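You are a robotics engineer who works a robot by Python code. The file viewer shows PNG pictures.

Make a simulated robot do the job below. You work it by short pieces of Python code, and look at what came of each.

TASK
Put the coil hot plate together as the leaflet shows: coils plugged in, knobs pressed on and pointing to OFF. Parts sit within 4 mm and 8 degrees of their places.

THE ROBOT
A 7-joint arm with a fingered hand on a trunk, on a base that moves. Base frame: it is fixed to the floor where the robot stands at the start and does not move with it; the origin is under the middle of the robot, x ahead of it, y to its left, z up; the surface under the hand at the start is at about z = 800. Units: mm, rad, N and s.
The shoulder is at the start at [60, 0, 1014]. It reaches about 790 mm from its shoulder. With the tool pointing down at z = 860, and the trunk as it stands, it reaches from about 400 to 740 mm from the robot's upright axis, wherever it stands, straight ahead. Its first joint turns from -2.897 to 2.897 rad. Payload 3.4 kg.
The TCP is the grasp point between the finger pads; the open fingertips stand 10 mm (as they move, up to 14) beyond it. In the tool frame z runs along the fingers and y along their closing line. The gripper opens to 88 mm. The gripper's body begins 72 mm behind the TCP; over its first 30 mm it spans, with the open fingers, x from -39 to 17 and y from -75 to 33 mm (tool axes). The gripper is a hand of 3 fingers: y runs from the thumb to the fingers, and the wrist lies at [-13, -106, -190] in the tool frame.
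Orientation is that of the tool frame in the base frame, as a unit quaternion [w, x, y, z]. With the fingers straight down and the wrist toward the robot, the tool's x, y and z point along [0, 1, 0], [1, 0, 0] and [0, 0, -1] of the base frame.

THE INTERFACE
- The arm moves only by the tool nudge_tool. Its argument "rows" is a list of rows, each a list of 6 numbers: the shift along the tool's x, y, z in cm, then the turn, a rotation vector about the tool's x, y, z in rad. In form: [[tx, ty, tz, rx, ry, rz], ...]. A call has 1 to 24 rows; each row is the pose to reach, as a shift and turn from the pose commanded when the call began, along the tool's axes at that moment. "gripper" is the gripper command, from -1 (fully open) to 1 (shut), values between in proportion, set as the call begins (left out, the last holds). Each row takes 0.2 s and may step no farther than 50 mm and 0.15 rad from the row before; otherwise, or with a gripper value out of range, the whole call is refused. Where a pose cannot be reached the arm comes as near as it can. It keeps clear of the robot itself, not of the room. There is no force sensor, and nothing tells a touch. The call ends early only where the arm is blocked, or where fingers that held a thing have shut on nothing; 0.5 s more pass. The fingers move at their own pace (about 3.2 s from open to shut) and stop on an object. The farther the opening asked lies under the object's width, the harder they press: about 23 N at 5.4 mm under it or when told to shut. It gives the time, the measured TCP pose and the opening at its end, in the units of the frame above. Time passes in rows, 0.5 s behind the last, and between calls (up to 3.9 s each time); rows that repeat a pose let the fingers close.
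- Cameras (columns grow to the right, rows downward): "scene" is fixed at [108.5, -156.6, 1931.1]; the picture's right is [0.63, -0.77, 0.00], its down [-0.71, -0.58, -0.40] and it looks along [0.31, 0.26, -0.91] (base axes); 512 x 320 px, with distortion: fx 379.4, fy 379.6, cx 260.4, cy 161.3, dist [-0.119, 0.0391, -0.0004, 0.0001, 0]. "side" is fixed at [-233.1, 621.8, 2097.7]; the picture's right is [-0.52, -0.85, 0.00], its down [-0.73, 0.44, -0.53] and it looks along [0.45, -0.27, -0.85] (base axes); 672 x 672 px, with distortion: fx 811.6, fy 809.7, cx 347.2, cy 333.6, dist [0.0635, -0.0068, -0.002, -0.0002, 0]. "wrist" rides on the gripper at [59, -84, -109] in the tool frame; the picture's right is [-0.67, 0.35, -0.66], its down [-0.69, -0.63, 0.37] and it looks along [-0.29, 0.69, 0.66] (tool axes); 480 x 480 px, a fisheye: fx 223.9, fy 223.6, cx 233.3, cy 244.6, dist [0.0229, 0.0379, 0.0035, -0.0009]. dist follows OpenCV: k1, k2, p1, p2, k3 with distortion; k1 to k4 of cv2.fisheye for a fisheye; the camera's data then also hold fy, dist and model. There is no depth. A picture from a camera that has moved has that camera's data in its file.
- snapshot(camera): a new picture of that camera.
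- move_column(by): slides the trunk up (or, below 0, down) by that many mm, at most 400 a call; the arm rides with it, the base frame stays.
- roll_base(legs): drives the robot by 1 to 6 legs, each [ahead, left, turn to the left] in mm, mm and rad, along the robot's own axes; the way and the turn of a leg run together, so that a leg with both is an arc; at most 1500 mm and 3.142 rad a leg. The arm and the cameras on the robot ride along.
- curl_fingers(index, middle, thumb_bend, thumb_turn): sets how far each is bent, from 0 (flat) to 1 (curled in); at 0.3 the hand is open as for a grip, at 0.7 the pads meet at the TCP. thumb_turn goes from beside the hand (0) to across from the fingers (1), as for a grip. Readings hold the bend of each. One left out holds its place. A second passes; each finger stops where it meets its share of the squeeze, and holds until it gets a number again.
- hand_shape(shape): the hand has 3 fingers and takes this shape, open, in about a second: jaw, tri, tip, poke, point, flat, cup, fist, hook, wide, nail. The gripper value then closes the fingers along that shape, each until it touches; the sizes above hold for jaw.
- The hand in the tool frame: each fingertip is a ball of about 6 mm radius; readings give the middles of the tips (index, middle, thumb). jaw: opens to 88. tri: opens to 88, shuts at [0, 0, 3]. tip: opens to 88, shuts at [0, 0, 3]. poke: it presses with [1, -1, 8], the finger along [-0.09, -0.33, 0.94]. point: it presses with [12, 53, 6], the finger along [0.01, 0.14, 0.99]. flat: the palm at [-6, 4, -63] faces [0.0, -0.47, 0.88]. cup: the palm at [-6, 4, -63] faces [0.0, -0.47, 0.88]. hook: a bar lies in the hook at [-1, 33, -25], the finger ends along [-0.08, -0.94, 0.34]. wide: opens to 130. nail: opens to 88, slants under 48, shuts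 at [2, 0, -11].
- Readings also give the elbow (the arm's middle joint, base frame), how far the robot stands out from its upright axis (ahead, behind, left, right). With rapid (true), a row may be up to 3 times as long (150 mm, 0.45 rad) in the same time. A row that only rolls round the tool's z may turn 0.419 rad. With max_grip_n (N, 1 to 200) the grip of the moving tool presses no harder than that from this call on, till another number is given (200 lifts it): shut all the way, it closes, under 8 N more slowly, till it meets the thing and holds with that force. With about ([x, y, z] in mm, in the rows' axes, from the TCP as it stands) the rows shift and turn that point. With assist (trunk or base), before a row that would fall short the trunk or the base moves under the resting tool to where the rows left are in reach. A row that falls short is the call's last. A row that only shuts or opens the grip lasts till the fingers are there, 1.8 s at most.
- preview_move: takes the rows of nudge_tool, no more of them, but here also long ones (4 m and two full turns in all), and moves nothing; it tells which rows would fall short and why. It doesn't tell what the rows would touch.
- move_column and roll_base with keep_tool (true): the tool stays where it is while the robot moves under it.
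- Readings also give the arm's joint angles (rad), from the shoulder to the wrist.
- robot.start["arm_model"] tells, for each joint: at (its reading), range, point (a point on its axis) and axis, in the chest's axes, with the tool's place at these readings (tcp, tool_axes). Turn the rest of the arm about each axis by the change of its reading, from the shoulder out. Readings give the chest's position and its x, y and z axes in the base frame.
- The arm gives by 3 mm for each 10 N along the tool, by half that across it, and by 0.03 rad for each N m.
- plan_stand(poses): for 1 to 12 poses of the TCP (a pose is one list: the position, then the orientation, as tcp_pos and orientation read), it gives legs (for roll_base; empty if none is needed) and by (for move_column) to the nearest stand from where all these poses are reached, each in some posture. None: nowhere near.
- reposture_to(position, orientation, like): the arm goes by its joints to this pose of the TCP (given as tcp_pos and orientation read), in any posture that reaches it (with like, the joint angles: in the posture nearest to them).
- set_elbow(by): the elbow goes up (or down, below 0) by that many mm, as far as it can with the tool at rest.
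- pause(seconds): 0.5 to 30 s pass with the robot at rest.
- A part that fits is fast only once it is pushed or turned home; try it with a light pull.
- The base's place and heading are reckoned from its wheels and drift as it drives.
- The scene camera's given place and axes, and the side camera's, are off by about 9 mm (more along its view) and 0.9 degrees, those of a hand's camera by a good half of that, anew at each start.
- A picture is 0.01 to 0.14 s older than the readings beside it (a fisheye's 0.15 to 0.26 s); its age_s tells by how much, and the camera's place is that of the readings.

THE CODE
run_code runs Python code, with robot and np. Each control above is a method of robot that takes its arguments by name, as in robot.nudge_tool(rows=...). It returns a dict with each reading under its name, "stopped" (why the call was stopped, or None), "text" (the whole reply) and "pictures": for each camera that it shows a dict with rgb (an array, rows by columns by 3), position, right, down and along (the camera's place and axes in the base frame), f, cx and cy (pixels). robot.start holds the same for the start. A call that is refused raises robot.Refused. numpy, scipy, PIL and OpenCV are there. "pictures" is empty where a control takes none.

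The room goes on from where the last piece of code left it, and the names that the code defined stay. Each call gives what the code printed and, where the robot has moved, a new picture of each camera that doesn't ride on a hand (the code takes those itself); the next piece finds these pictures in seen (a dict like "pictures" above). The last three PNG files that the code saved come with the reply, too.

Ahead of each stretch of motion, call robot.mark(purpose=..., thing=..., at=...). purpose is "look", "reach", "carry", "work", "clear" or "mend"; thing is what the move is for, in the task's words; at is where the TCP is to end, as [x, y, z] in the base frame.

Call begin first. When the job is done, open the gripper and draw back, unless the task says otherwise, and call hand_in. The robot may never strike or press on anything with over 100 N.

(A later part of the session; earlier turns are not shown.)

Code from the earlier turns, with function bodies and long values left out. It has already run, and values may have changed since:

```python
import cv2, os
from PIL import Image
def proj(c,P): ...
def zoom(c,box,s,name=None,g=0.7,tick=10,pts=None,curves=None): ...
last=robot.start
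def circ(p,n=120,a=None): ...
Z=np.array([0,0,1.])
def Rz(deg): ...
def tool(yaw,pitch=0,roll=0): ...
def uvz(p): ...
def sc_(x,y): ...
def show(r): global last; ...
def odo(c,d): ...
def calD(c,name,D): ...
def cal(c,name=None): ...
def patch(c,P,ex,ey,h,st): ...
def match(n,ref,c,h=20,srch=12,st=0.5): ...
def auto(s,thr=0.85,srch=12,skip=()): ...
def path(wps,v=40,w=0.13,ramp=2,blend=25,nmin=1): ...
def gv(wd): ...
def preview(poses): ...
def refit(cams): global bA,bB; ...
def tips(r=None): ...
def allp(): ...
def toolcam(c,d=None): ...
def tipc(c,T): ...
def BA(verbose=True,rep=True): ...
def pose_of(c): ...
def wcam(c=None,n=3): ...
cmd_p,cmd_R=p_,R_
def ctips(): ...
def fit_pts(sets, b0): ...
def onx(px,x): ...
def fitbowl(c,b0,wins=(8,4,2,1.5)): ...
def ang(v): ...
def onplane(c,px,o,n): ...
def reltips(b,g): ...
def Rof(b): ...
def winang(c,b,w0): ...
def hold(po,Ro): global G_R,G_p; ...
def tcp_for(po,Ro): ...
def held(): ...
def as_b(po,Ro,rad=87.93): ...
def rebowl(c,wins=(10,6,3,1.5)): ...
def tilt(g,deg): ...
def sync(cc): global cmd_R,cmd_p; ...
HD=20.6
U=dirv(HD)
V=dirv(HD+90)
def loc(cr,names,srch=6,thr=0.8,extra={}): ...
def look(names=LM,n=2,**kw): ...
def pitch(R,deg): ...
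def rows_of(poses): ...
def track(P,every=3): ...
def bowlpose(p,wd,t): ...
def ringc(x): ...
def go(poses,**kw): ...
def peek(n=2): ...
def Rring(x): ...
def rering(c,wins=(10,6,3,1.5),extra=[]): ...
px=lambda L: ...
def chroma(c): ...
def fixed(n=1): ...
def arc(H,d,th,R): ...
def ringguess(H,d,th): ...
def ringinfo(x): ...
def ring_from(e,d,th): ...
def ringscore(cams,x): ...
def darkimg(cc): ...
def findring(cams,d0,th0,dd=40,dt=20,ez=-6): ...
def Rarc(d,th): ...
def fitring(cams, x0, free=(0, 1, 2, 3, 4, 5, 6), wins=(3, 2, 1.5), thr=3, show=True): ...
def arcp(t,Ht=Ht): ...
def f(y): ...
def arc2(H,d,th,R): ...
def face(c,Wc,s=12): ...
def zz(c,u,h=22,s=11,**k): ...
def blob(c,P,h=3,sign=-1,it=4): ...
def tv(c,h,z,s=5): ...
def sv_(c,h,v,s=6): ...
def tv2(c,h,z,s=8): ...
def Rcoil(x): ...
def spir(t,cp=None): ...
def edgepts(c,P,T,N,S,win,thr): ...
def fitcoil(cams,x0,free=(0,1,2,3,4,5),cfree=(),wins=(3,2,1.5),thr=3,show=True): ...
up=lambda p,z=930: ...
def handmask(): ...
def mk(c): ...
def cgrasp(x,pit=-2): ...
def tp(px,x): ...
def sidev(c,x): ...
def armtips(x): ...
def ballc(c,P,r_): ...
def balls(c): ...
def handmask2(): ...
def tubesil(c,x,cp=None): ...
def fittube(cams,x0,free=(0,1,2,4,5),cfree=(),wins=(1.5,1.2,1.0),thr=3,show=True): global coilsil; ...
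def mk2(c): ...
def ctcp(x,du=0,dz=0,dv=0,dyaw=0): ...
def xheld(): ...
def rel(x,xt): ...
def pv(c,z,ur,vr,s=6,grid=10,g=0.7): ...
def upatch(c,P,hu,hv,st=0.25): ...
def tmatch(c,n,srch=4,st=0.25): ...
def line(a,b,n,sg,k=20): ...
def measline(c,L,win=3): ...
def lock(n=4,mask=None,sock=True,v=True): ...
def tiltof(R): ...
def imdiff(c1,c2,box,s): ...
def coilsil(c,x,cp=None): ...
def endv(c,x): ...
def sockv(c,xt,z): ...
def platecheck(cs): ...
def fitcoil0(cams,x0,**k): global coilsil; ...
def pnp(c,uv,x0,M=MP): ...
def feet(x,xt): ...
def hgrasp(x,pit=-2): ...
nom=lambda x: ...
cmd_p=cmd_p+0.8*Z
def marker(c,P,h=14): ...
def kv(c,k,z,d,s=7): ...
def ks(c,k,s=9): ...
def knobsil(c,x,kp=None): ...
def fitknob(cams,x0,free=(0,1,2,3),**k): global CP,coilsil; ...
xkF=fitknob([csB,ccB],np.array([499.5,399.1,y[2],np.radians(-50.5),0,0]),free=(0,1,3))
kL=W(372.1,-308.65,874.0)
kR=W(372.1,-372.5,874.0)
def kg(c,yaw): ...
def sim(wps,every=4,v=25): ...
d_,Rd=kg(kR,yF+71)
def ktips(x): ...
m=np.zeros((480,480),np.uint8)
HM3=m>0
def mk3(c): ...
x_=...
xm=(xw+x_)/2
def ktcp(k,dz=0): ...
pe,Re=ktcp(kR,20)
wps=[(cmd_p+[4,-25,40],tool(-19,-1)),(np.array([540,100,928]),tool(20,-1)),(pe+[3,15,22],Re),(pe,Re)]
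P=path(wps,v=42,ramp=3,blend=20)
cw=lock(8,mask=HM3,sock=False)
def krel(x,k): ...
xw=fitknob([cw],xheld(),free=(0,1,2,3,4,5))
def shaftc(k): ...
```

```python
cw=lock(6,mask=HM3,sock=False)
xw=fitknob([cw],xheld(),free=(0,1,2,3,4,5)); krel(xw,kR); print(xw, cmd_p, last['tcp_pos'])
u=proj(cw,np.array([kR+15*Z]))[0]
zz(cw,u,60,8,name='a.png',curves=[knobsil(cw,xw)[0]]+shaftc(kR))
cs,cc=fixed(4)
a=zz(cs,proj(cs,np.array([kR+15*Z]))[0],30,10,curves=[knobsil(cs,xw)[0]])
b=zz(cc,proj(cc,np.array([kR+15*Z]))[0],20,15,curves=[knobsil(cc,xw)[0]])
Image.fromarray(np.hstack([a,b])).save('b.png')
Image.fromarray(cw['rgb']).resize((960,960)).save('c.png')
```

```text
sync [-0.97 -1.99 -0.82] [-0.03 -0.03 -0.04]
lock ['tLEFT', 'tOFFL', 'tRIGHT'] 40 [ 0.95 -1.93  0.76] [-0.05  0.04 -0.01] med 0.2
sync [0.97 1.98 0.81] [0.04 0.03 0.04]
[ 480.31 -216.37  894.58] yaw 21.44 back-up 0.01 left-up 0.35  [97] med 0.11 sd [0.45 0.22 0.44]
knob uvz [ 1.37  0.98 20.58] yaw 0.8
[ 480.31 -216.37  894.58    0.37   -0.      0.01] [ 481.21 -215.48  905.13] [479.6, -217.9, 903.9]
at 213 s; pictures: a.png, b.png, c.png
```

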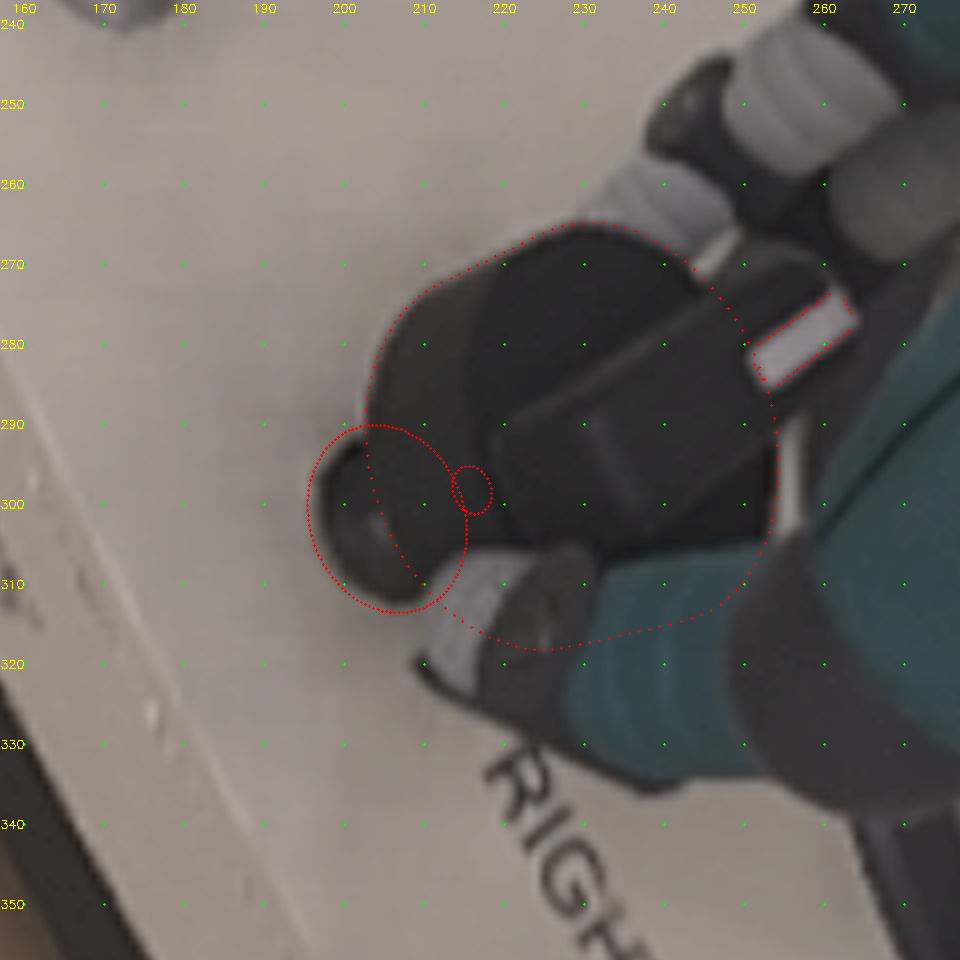

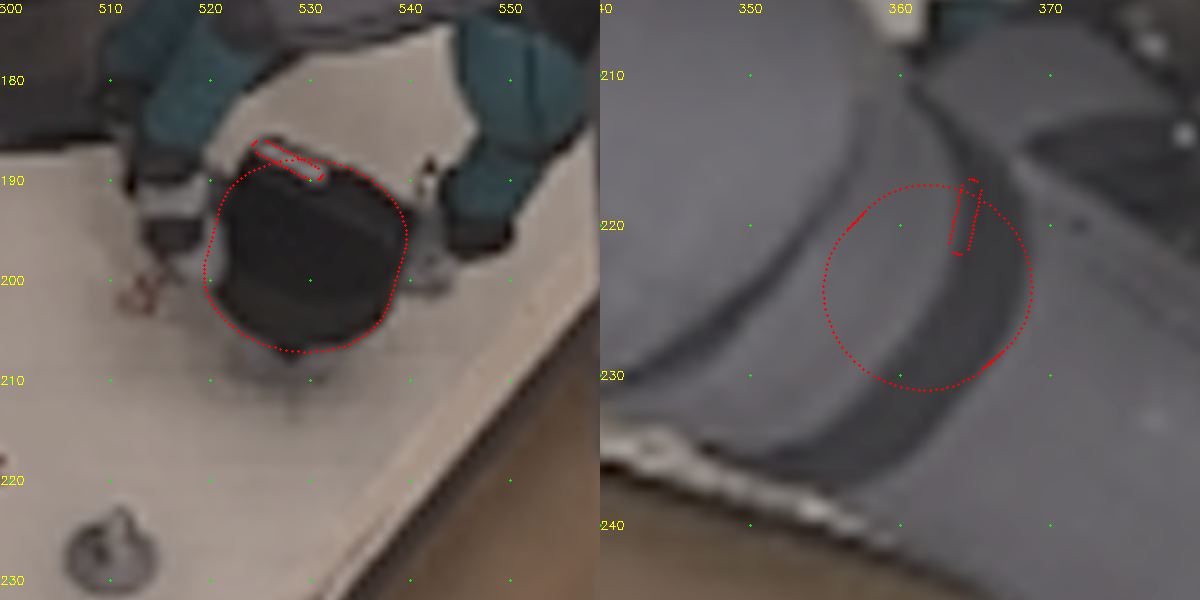

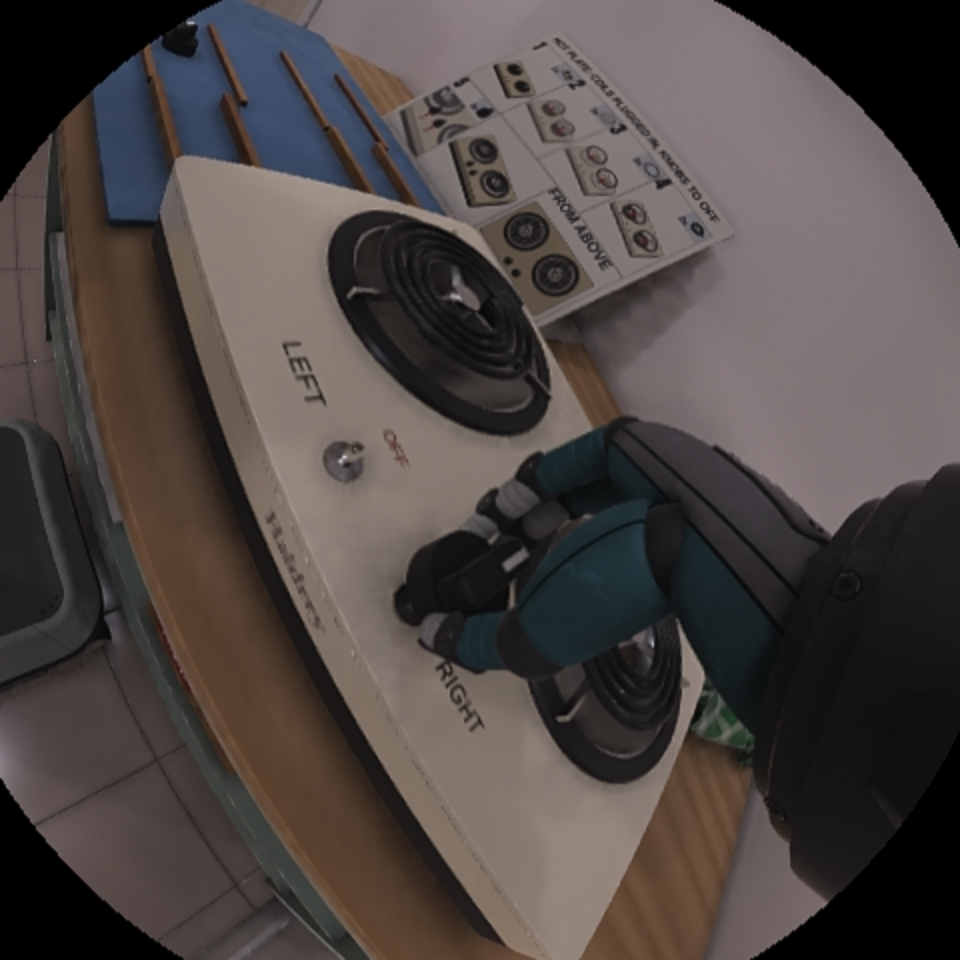

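```python
a=zz(cw,proj(cw,np.array([kL+5*Z]))[0],20,15,curves=shaftc(kL),g=0.6)
b=zz(cw,proj(cw,np.array([kR+5*Z]))[0],20,15,curves=shaftc(kR),g=0.5)
Image.fromarray(np.hstack([a,b])).save('a.png')
a=zz(cs,proj(cs,np.array([kL+5*Z]))[0],15,20,curves=shaftc(kL),g=0.6)
b=zz(cs,proj(cs,np.array([kR+5*Z]))[0],15,20,curves=shaftc(kR),g=0.6)
Image.fromarray(np.hstack([a,b])).save('b.png')
```

```text
at 213 s; pictures: a.png, b.png
```

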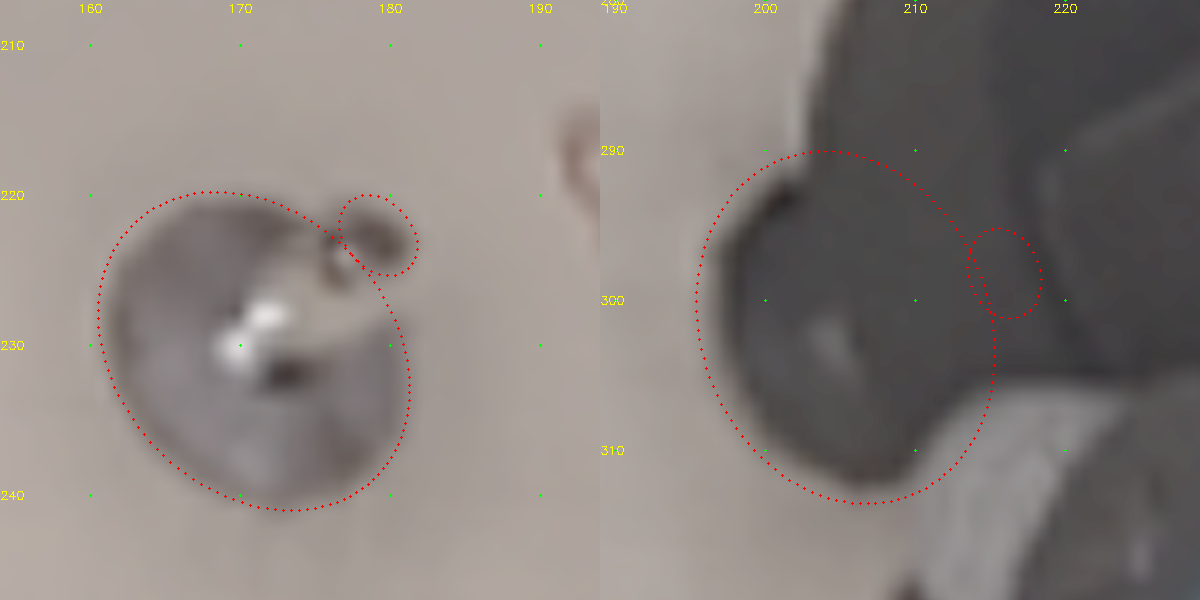

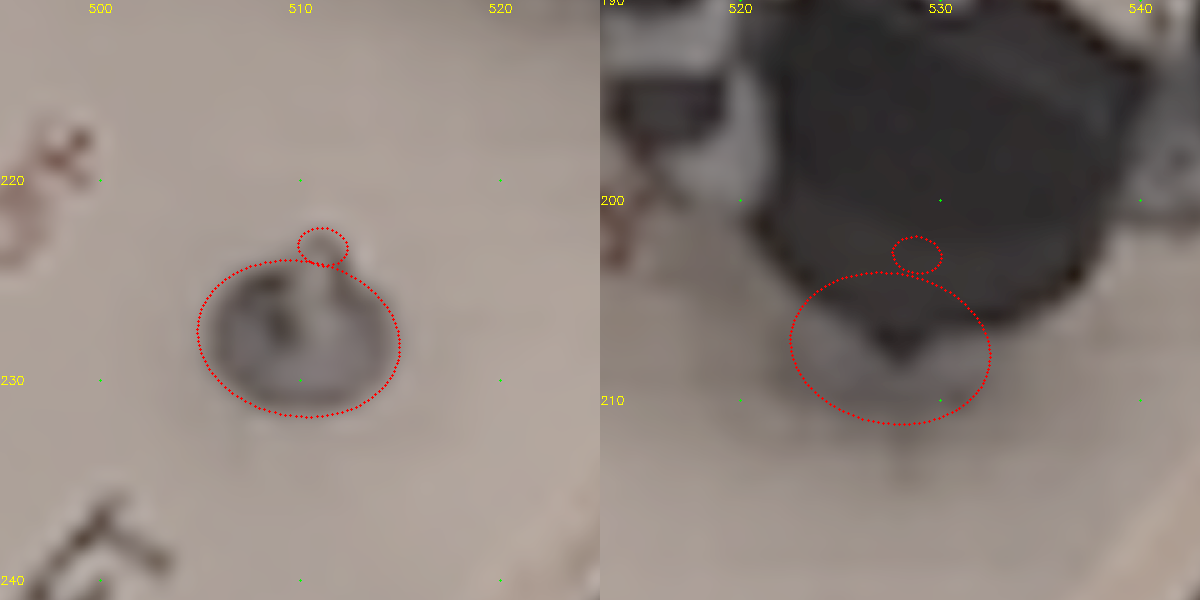

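```python
x2=fitknob([cw,cs],xw,free=(0,1,2,3,4,5)); krel(x2,kR)
hold(xw[:3],Rcoil(xw))
p,R=ktcp(kR,14.5)
robot.mark(purpose="carry",thing="knob",at=ktcp(kR,0)[0].tolist())
print(p-cmd_p)
r=go(path([(p,R)],v=3,nmin=4))
cw=lock(6,mask=HM3,sock=False)
xw=fitknob([cw],xheld(),free=(0,1,2,3,4,5)); krel(xw,kR)
cs,cc=fixed(4)
x2=fitknob([cw,cs],xw,free=(0,1,2,3,4,5)); krel(x2,kR)
u=proj(cw,np.array([kR+15*Z]))[0]
a=zz(cw,u,50,6,curves=[knobsil(cw,xw)[0]]+shaftc(kR))
b=zz(cs,proj(cs,np.array([kR+15*Z]))[0],25,12,curves=[knobsil(cs,xw)[0]])
Image.fromarray(np.hstack([a,b])).save('b.png')
```

```text
[ 479.52 -216.76  895.28] yaw 21.90 back-up -0.53 left-up 0.04  [97, 146] med 0.19 sd [0.17 0.1  0.15]
knob uvz [ 0.49  0.89 21.28] yaw 1.3
[-0.95 -1.35 -6.09]
{'stopped': None, 'time_s': 214.6, 'tcp_pos': [478.0, -216.6, 898.7], 'orientation': [0.003, 0.367, 0.93, 0.009], 'grip_width': 27.1, 'bend': [0.58, 0.58, 0.56, 1.0], 'fingertips': [[4.7, 19.6, 3.6], [-8.9, 19.1, 2.7], [0.1, -22.9, 1.8]], 'joint angles': [0.593, 0.667, -0.684, 1.815, 1.178, 1.243, -2.33], 'robot x, y, heading': [74.1, -35.8, 0.36], 'chest position': [72.4, -36.6, 1078.6]}
rows 5 meas-cmd [-2.27  0.23 -0.34] [ 0.46 -0.01  0.23]
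sync [-1.59  0.45 -0.31] [0.3  0.01 0.27]
lock ['tLEFT', 'tOFFL'] 39 [ 1.46 -0.92  1.41] [-0.05  0.07 -0.03] med 0.28
sync [1.81 1.16 0.29] [0.05 0.06 0.04]
[ 479.19 -216.28  888.84] yaw 21.13 back-up 0.15 left-up 0.17  [96] med 0.10 sd [0.42 0.19 0.4 ]
knob uvz [ 0.36  1.45 14.84] yaw 0.5
[ 479.2  -216.3   888.74] yaw 20.89 back-up 0.03 left-up 0.03  [96, 145] med 0.18 sd [0.15 0.1  0.14]
knob uvz [ 0.36  1.43 14.74] yaw 0.3
at 215 s; pictures: scene, side, b.png
```

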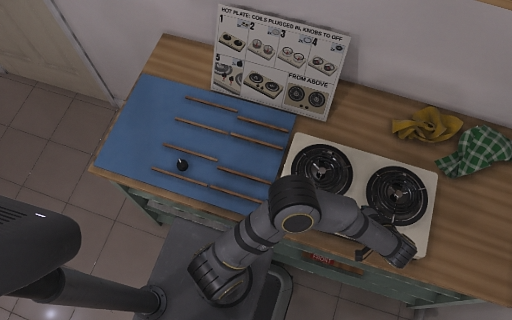

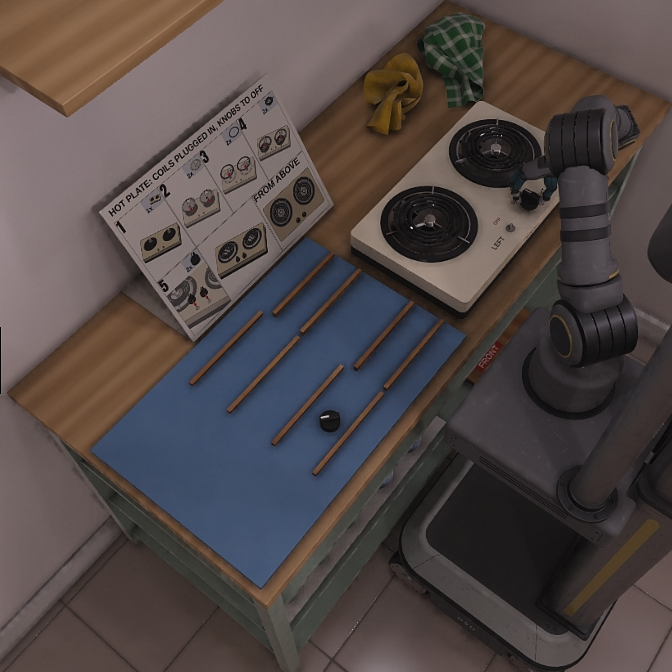

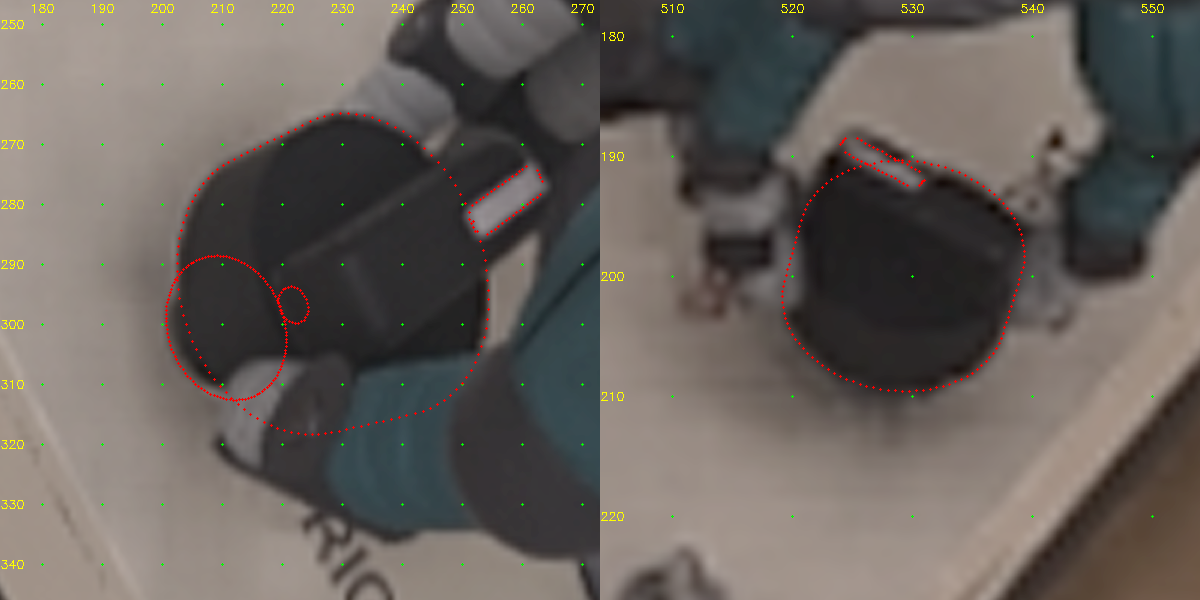

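```python
def kcheck(k,name='b.png'):
    global cw,cs,cc,xw
    cw=lock(6,mask=HM3,sock=False)
    x1=fitknob([cw],xheld(),free=(0,1,2,3,4,5)); krel(x1,k)
    cs,cc=fixed(4)
    xw=fitknob([cw,cs],x1,free=(0,1,2,3,4,5)); krel(xw,k); print('slip',uvz(xw[:3]-xheld()[:3]))
    a=zz(cw,proj(cw,np.array([xw[:3]+10*Z]))[0],50,6,curves=[knobsil(cw,xw)[0]]+shaftc(k))
    b=zz(cs,proj(cs,np.array([k+15*Z]))[0],25,12,curves=[knobsil(cs,xw)[0]])
    Image.fromarray(np.hstack([a,b])).save(name)
hold(x2[:3],Rcoil(x2))
p=cmd_p-0.36*U-1.6*V-1.2*Z
r=go(path([(p,cmd_R)],v=2,nmin=3))
kcheck(kR)
```

```text
{'stopped': None, 'time_s': 215.4, 'tcp_pos': [480.7, -218.1, 896.4], 'orientation': [0.003, 0.367, 0.93, 0.009], 'grip_width': 27.1, 'bend': [0.58, 0.58, 0.56, 1.0], 'fingertips': [[4.7, 19.6, 3.6], [-8.9, 19.1, 2.7], [0.1, -22.9, 1.8]], 'joint angles': [0.597, 0.674, -0.681, 1.81, 1.18, 1.243, -2.332], 'robot x, y, heading': [74.1, -35.8, 0.36], 'chest position': [72.4, -36.6, 1078.6]}
rows 3 meas-cmd [-0.01 -1.26 -1.42] [ 0.11 -0.08 -0.08]
sync [-0.13 -0.86 -0.98] [-0.09 -0.03 -0.02]
lock ['tLEFT', 'tOFFL'] 39 [ 0.74 -2.12  0.27] [-0.07  0.09 -0.03] med 0.21
sync [0.39 2.13 0.99] [0.07 0.08 0.06]
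[ 479.59 -216.66  887.7 ] yaw 21.26 back-up 0.05 left-up 0.20  [98] med 0.11 sd [0.43 0.2  0.4 ]
knob uvz [ 0.6   0.95 13.7 ] yaw 0.7
[ 479.47 -216.75  887.78] yaw 21.08 back-up -0.08 left-up -0.02  [100, 148] med 0.11 sd [0.15 0.1  0.14]
knob uvz [ 0.45  0.91 13.78] yaw 0.5
slip [-0.22 -0.02  0.23]
at 215 s; pictures: scene, side, b.png
```

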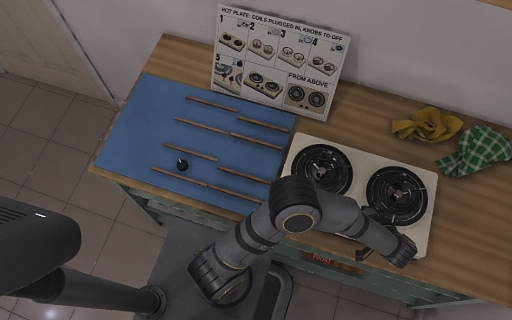

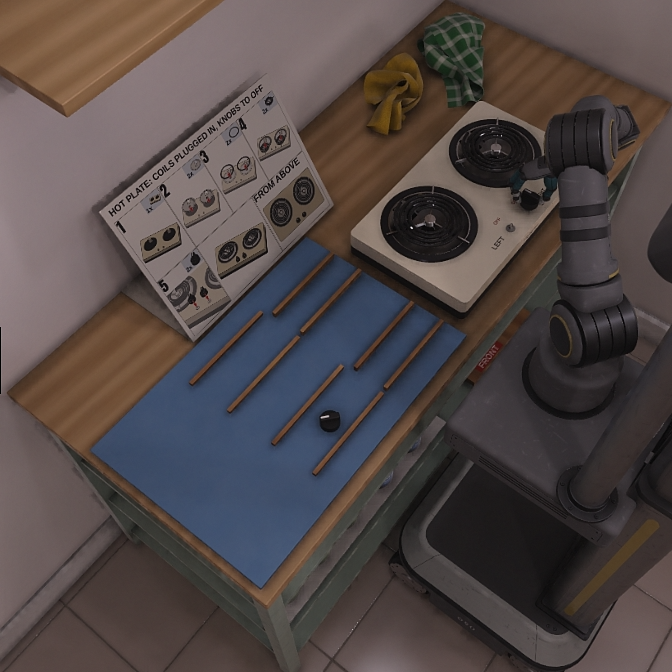

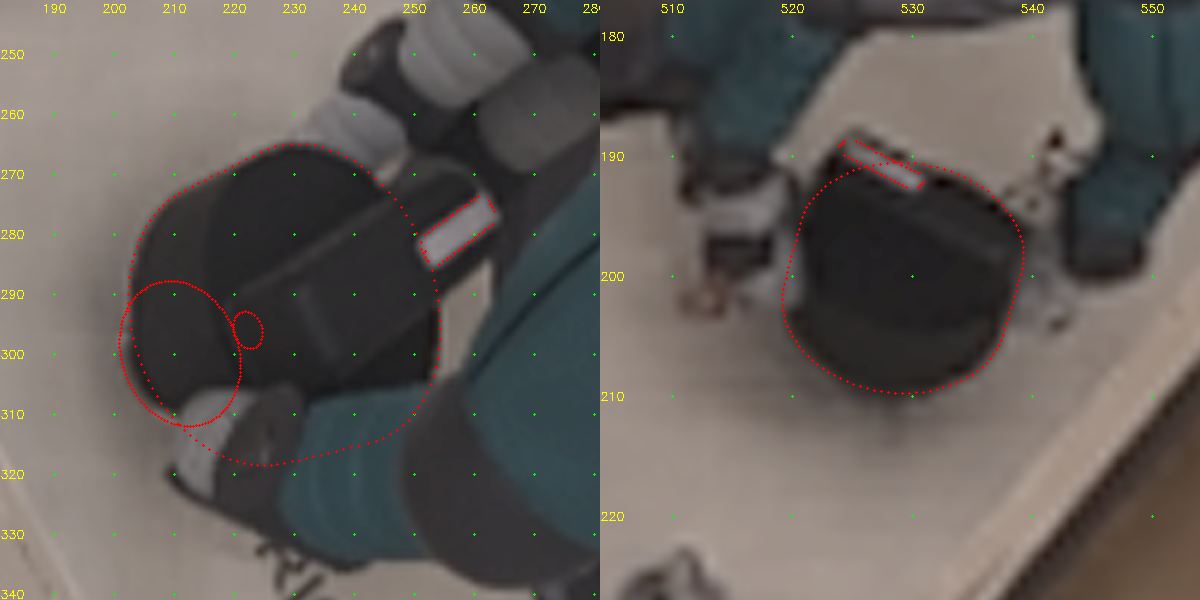

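```python
p=cmd_p-0.5*U-0.9*V
r=go([(p-0.3*Z,cmd_R),(p-1.2*Z,cmd_R),(p-2.8*Z,cmd_R),(p-4.6*Z,cmd_R),(p-6*Z,cmd_R),(p-6.5*Z,cmd_R)])
kcheck(kR)
```

```text
{'stopped': None, 'time_s': 216.9, 'tcp_pos': [478.9, -219.7, 890.2], 'orientation': [0.003, 0.367, 0.93, 0.009], 'grip_width': 27.1, 'bend': [0.58, 0.58, 0.56, 1.0], 'fingertips': [[5.2, 20.0, 2.5], [-8.9, 19.1, 2.7], [1.1, -20.8, 1.4]], 'joint angles': [0.607, 0.689, -0.672, 1.81, 1.19, 1.236, -2.349], 'robot x, y, heading': [74.1, -35.8, 0.36], 'chest position': [72.6, -36.6, 1078.7]}
rows 6 meas-cmd [-1.92 -3.11 -1.13] [ 0.13 -0.13 -0.12]
sync [-2.03 -2.72 -1.1 ] [-0.02 -0.11  0.05]
lock ['tLEFT', 'tOFFL'] 39 [ 1.7  -2.08  1.12] [-0.04  0.06 -0.05] med 0.24
sync [1.71 2.08 1.09] [0.06 0.06 0.02]
[ 479.21 -217.68  881.14] yaw 19.27 back-up 0.12 left-up 0.11  [105] med 0.11 sd [0.34 0.16 0.32]
knob uvz [-0.12  0.13  7.14] yaw -1.3
[ 479.17 -217.78  880.99] yaw 18.40 back-up -0.31 left-up -0.42  [103, 143] med 0.29 sd [0.19 0.12 0.19]
knob uvz [-0.19  0.05  6.99] yaw -2.2
slip [ 0.14  0.52 -0.05]
at 217 s; pictures: scene, side, b.png
```

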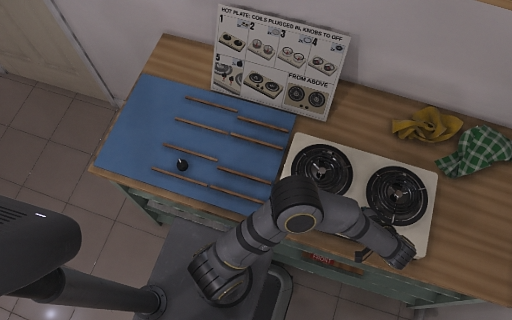

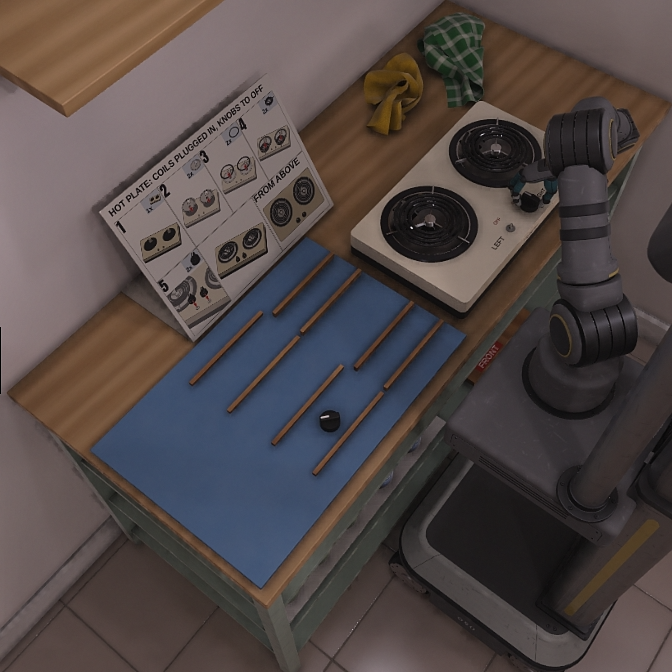

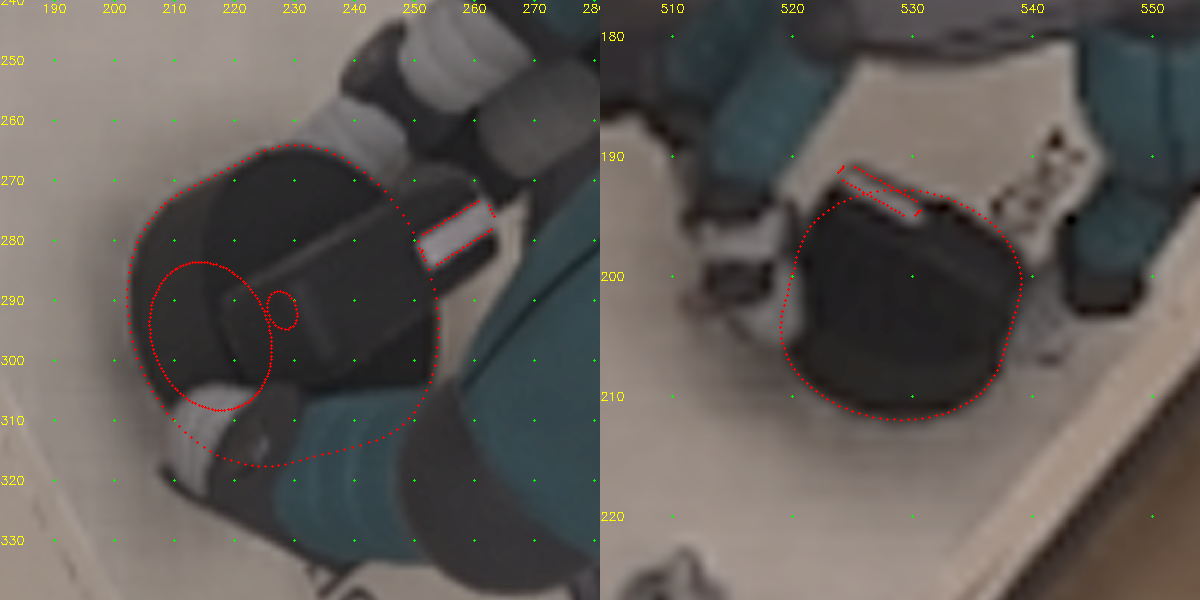

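```python
hold(xw[:3],Rcoil(xw))
p=cmd_p.copy()
robot.mark(purpose="work",thing="knob",at=(p-7*Z).tolist())
r=go([(p-d*Z,cmd_R) for d in (1.2,2.8,4.4,5.8,6.8,7.2)])
kcheck(kR); print(ktips(xw))
```

```text
{'stopped': None, 'time_s': 218.4, 'tcp_pos': [478.3, -219.3, 883.6], 'orientation': [0.003, 0.367, 0.93, 0.009], 'grip_width': 27.0, 'bend': [0.58, 0.58, 0.56, 1.0], 'fingertips': [[5.2, 20.0, 2.5], [-8.9, 19.1, 2.7], [0.3, -21.4, 1.4]], 'joint angles': [0.597, 0.719, -0.686, 1.806, 1.218, 1.243, -2.368], 'robot x, y, heading': [74.0, -35.8, 0.36], 'chest position': [73.8, -35.7, 1079.2]}
rows 6 meas-cmd [-2.2  -2.07 -0.52] [ 0.08 -0.08 -0.18]
sync [-2.1  -1.98 -0.76] [-0.12 -0.06 -0.08]
lock ['tLEFT'] 39 [ 2.02 -1.58  0.68] [-0.1   0.02 -0.07] med 0.18
sync [1.76 1.52 1.49] [0.11 0.02 0.03]
[ 479.05 -218.03  874.97] yaw 20.08 back-up -0.12 left-up 0.26  [102] med 0.11 sd [0.37 0.18 0.35]
knob uvz [-0.39 -0.14  0.97] yaw -0.5
[ 478.91 -218.16  875.  ] yaw 19.97 back-up -0.56 left-up -0.03  [102, 144] med 0.19 sd [0.16 0.11 0.15]
knob uvz [-0.57 -0.21  1.  ] yaw -0.6
slip [0.1  0.05 0.48]
[[ 21.23   4.6    7.7 ]
 [ 20.33  -9.5    7.48]
 [-20.18  -0.3    8.08]]
at 218 s; pictures: scene, side, b.png
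```

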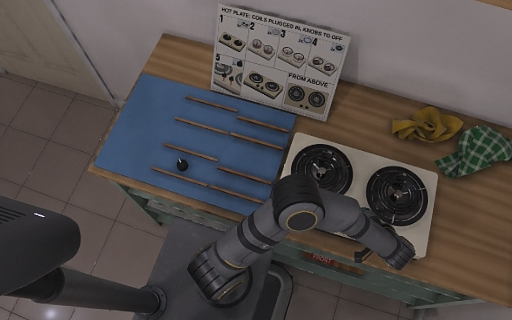

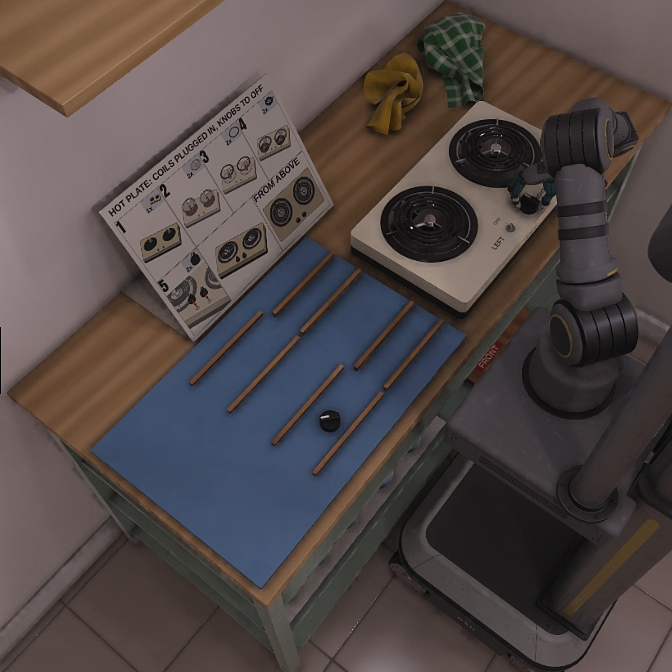

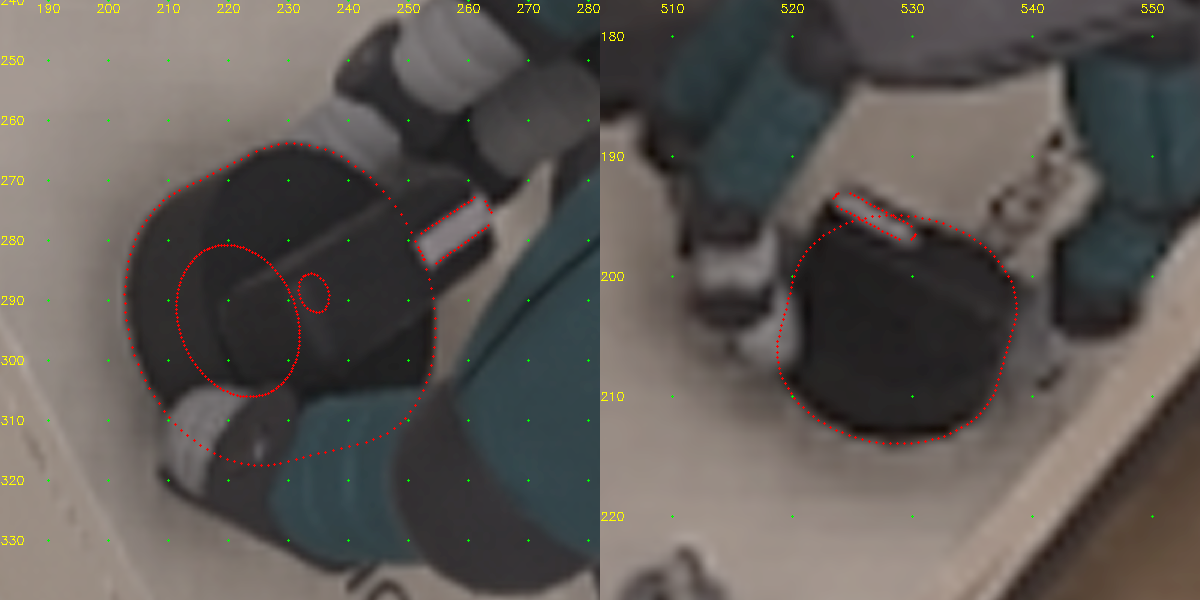

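```python
hold(xw[:3],Rcoil(xw)); cs_a,cw_a=cs,cw; xa=xw.copy(); pa=cmd_p.copy()
p=cmd_p.copy()
r=go([(p-d*Z,cmd_R) for d in (0.5,1.3,2.2,2.9,3.2)],gripper=1,max_grip_n=20)
kcheck(kR); print(ktips(xw), cmd_p-pa)
Image.fromarray(imdiff(cs_a,cs,(505,180,555,225),16)).save('a.png')
```

```text
{'stopped': None, 'time_s': 219.5, 'tcp_pos': [480.1, -219.3, 882.2], 'orientation': [0.004, 0.367, 0.93, 0.009], 'grip_width': 24.9, 'bend': [0.58, 0.58, 0.56, 1.0], 'fingertips': [[4.5, 18.9, 3.7], [-9.4, 19.1, 3.7], [0.3, -21.4, 1.4]], 'joint angles': [0.599, 0.721, -0.684, 1.806, 1.222, 1.241, -2.37], 'robot x, y, heading': [74.1, -35.8, 0.36], 'chest position': [73.6, -35.6, 1079.3]}
rows 5 meas-cmd [-0.05 -1.61  0.55] [ 0.05 -0.15 -0.13]
sync [-0.28 -1.42  1.22] [-0.11 -0.14 -0.08]
lock ['tLEFT', 'tOFFL'] 37 [ 0.91 -1.94  0.7 ] [-0.04  0.06 -0.06] med 0.25
sync [0.85 1.96 0.77] [0.06 0.07 0.01]
[ 479.61 -217.71  873.88] yaw 20.63 back-up -0.55 left-up 0.13  [102] med 0.11 sd [0.36 0.17 0.35]
knob uvz [ 0.25 -0.03 -0.12] yaw 0.0
[ 479.08 -217.95  874.37] yaw 20.95 back-up -0.79 left-up -0.09  [102, 144] med 0.19 sd [0.17 0.11 0.15]
knob uvz [-0.34 -0.08  0.37] yaw 0.3
slip [-0.5  -0.17  0.59]
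[[ 20.67   3.84   5.89]
 [ 20.87 -10.06   5.91]
 [-19.66  -0.35   7.49]] [ 0.57  0.54 -1.22]
at 220 s; pictures: scene, side, b.png, a.png
```

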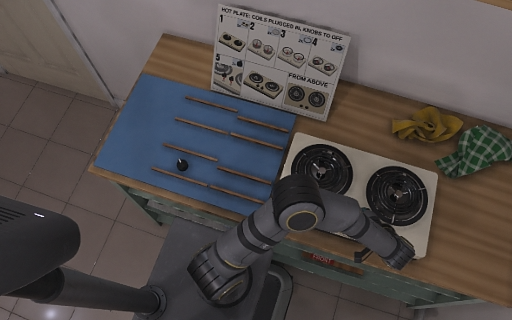

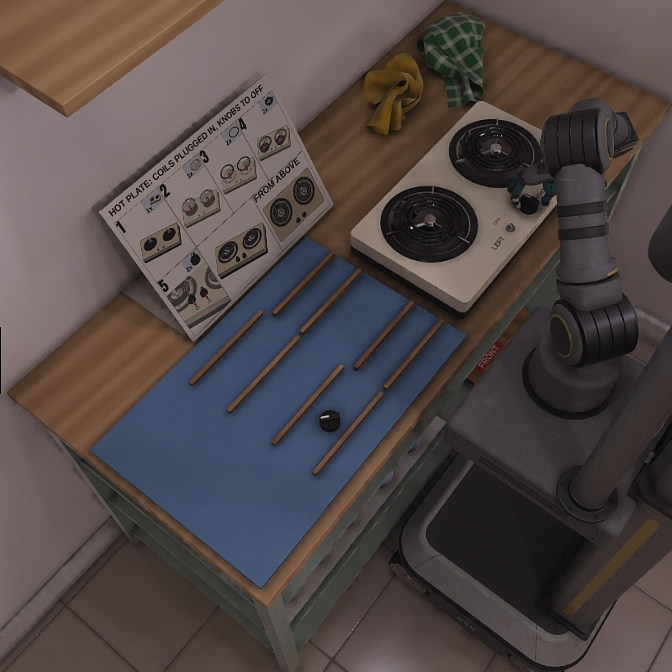

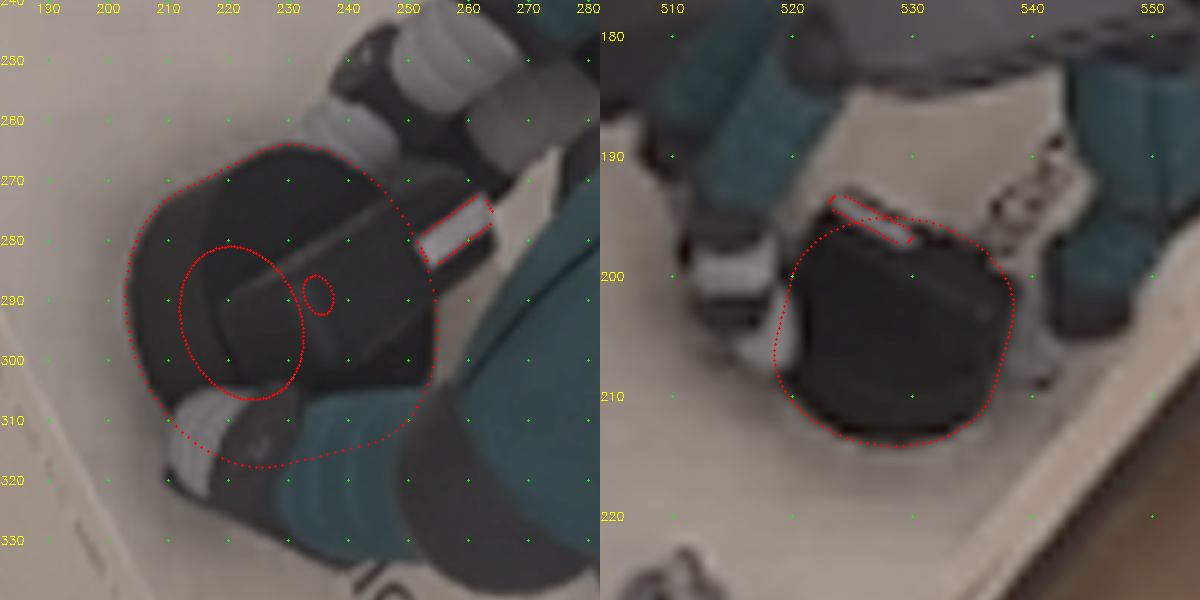

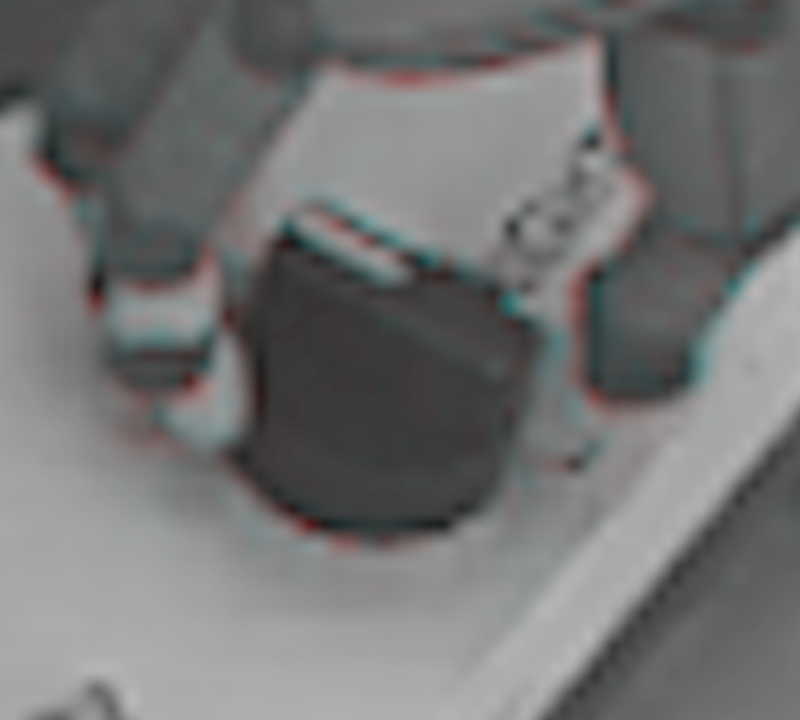

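```python
hold(xw[:3],Rcoil(xw)); cs_b,cw_b=cs,cw; xb=xw.copy(); pb=cmd_p.copy()
p=cmd_p.copy()
r=go([(p-d*Z,cmd_R) for d in (1.0,1.9,2.4,2.5)])
kcheck(kR); print(ktips(xw), cmd_p-pb)
Image.fromarray(np.hstack([imdiff(cs_b,cs,(505,180,555,230),12),imdiff(cw_b,cw,(180,240,280,340),6)])).save('a.png')
```

```text
{'stopped': None, 'time_s': 220.5, 'tcp_pos': [480.2, -219.3, 881.9], 'orientation': [0.005, 0.367, 0.93, 0.009], 'grip_width': 24.9, 'bend': [0.58, 0.58, 0.56, 1.0], 'fingertips': [[4.5, 18.9, 3.7], [-8.9, 18.5, 3.1], [0.3, -21.4, 1.4]], 'joint angles': [0.6, 0.723, -0.682, 1.805, 1.223, 1.239, -2.372], 'robot x, y, heading': [74.1, -35.8, 0.36], 'chest position': [72.6, -34.8, 1080.4]}
rows 4 meas-cmd [-0.52 -2.15  0.76] [ 0.05 -0.19 -0.06]
sync [-0.79 -1.95  1.38] [-0.08 -0.13 -0.03]
lock ['tLEFT', 'tOFFL'] 36 [ 0.76 -1.74  0.58] [-0.06  0.04 -0.11] med 0.29
sync [0.71 1.82 0.71] [ 0.12  0.06 -0.02]
[ 479.6  -217.78  874.  ] yaw 20.80 back-up 0.20 left-up 0.24  [101] med 0.11 sd [0.33 0.16 0.31]
knob uvz [ 0.21 -0.1  -0.  ] yaw 0.2
[ 479.23 -218.01  874.28] yaw 20.69 back-up -0.24 left-up -0.14  [101, 144] med 0.19 sd [0.17 0.11 0.15]
knob uvz [-0.22 -0.18  0.28] yaw 0.1
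slip [ 0.23 -0.02  0.32]
[[ 20.46   3.96   5.6 ]
 [ 20.05  -9.43   6.21]
 [-19.87  -0.23   7.15]] [-0.08 -0.13 -0.41]
at 221 s; pictures: scene, side, b.png, a.png
```

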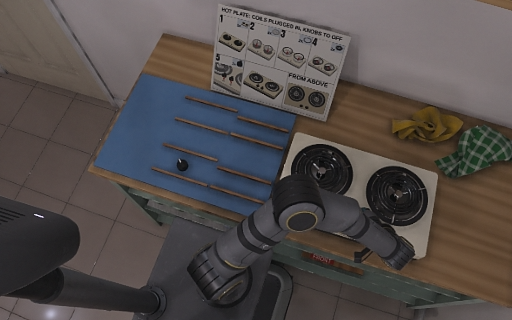

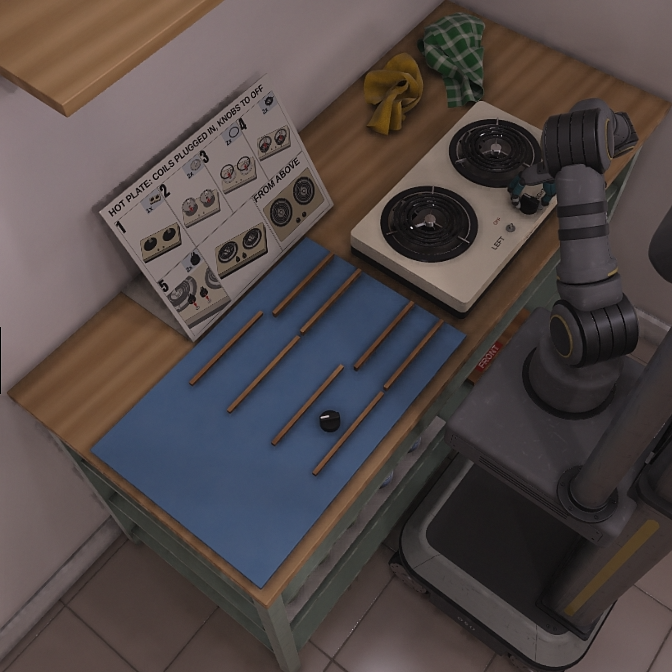

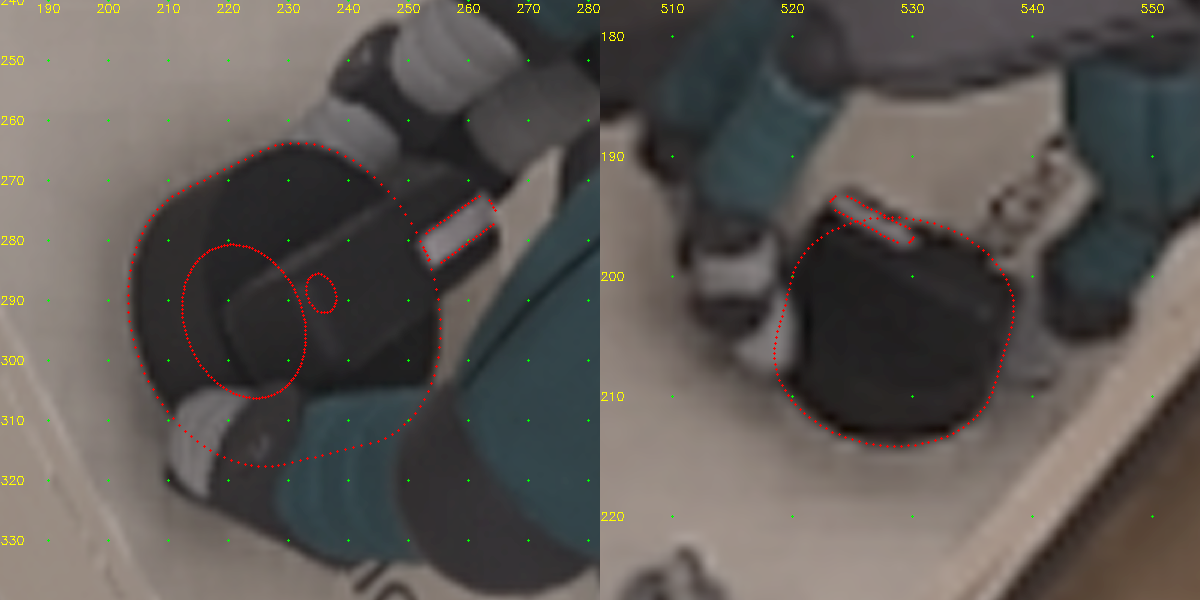

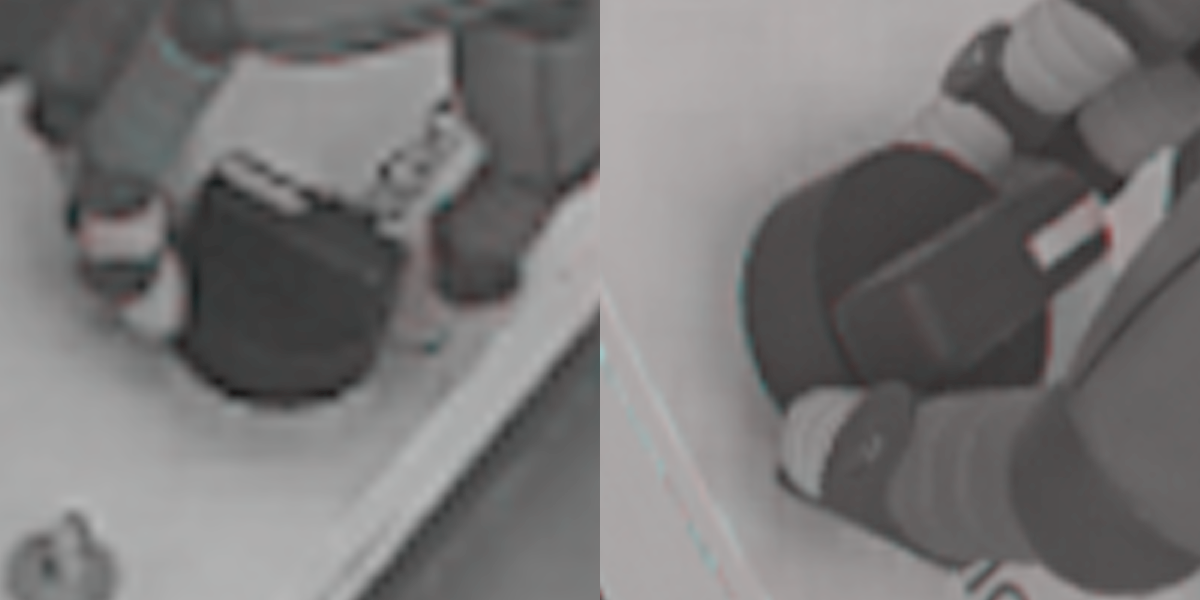

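```python
hold(xw[:3],Rcoil(xw)); cs_c,cw_c=cs,cw; xc=xw.copy(); pc=cmd_p.copy()
p=cmd_p.copy()
robot.mark(purpose="work",thing="knob",at=(p+3*Z).tolist())
r=go([(p+d*Z,cmd_R) for d in (2,4.2,6,7.4,8.2,8.4)],gripper=1,max_grip_n=7)
cw=lock(6,mask=HM3,sock=False); cs,cc=fixed(4)
xw=fitknob([cw,cs],xc,free=(0,1,2,3,4,5)); krel(xw,kR)
print(ktips(xw), cmd_p-pc)
Image.fromarray(np.hstack([imdiff(cs_c,cs,(505,180,555,230),12),imdiff(cw_c,cw,(180,240,280,340),6)])).save('a.png')
```

```text
{'stopped': None, 'time_s': 221.9, 'tcp_pos': [480.3, -218.6, 883.5], 'orientation': [0.003, 0.367, 0.93, 0.009], 'grip_width': 26.2, 'bend': [0.57, 0.58, 0.56, 1.0], 'fingertips': [[5.3, 19.1, 3.8], [-8.9, 18.4, 4.5], [0.0, -21.3, 2.0]], 'joint angles': [0.599, 0.716, -0.684, 1.806, 1.215, 1.241, -2.365], 'robot x, y, heading': [74.1, -35.8, 0.36], 'chest position': [73.0, -35.9, 1080.1]}
rows 6 meas-cmd [-0.34 -1.32 -8.13] [ 0.1   0.09 -0.  ]
sync [-0.64 -1.42 -8.15] [0.02 0.18 0.05]
lock ['tLEFT', 'tOFFL'] 39 [ 0.82 -1.8   0.24] [-0.04 -0.02 -0.02] med 0.15
sync [0.66 1.66 1.12] [ 0.04 -0.02  0.01]
[ 479.13 -218.01  874.21] yaw 20.96 back-up -0.21 left-up -0.01  [104, 148] med 0.20 sd [0.19 0.11 0.17]
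knob uvz [-0.31 -0.15  0.21] yaw 0.4
[[ 20.91   4.85   6.93]
 [ 20.22  -9.35   6.2 ]
 [-19.52  -0.45   8.01]] [0.02 0.24 1.37]
at 222 s; pictures: scene, side, a.png
```

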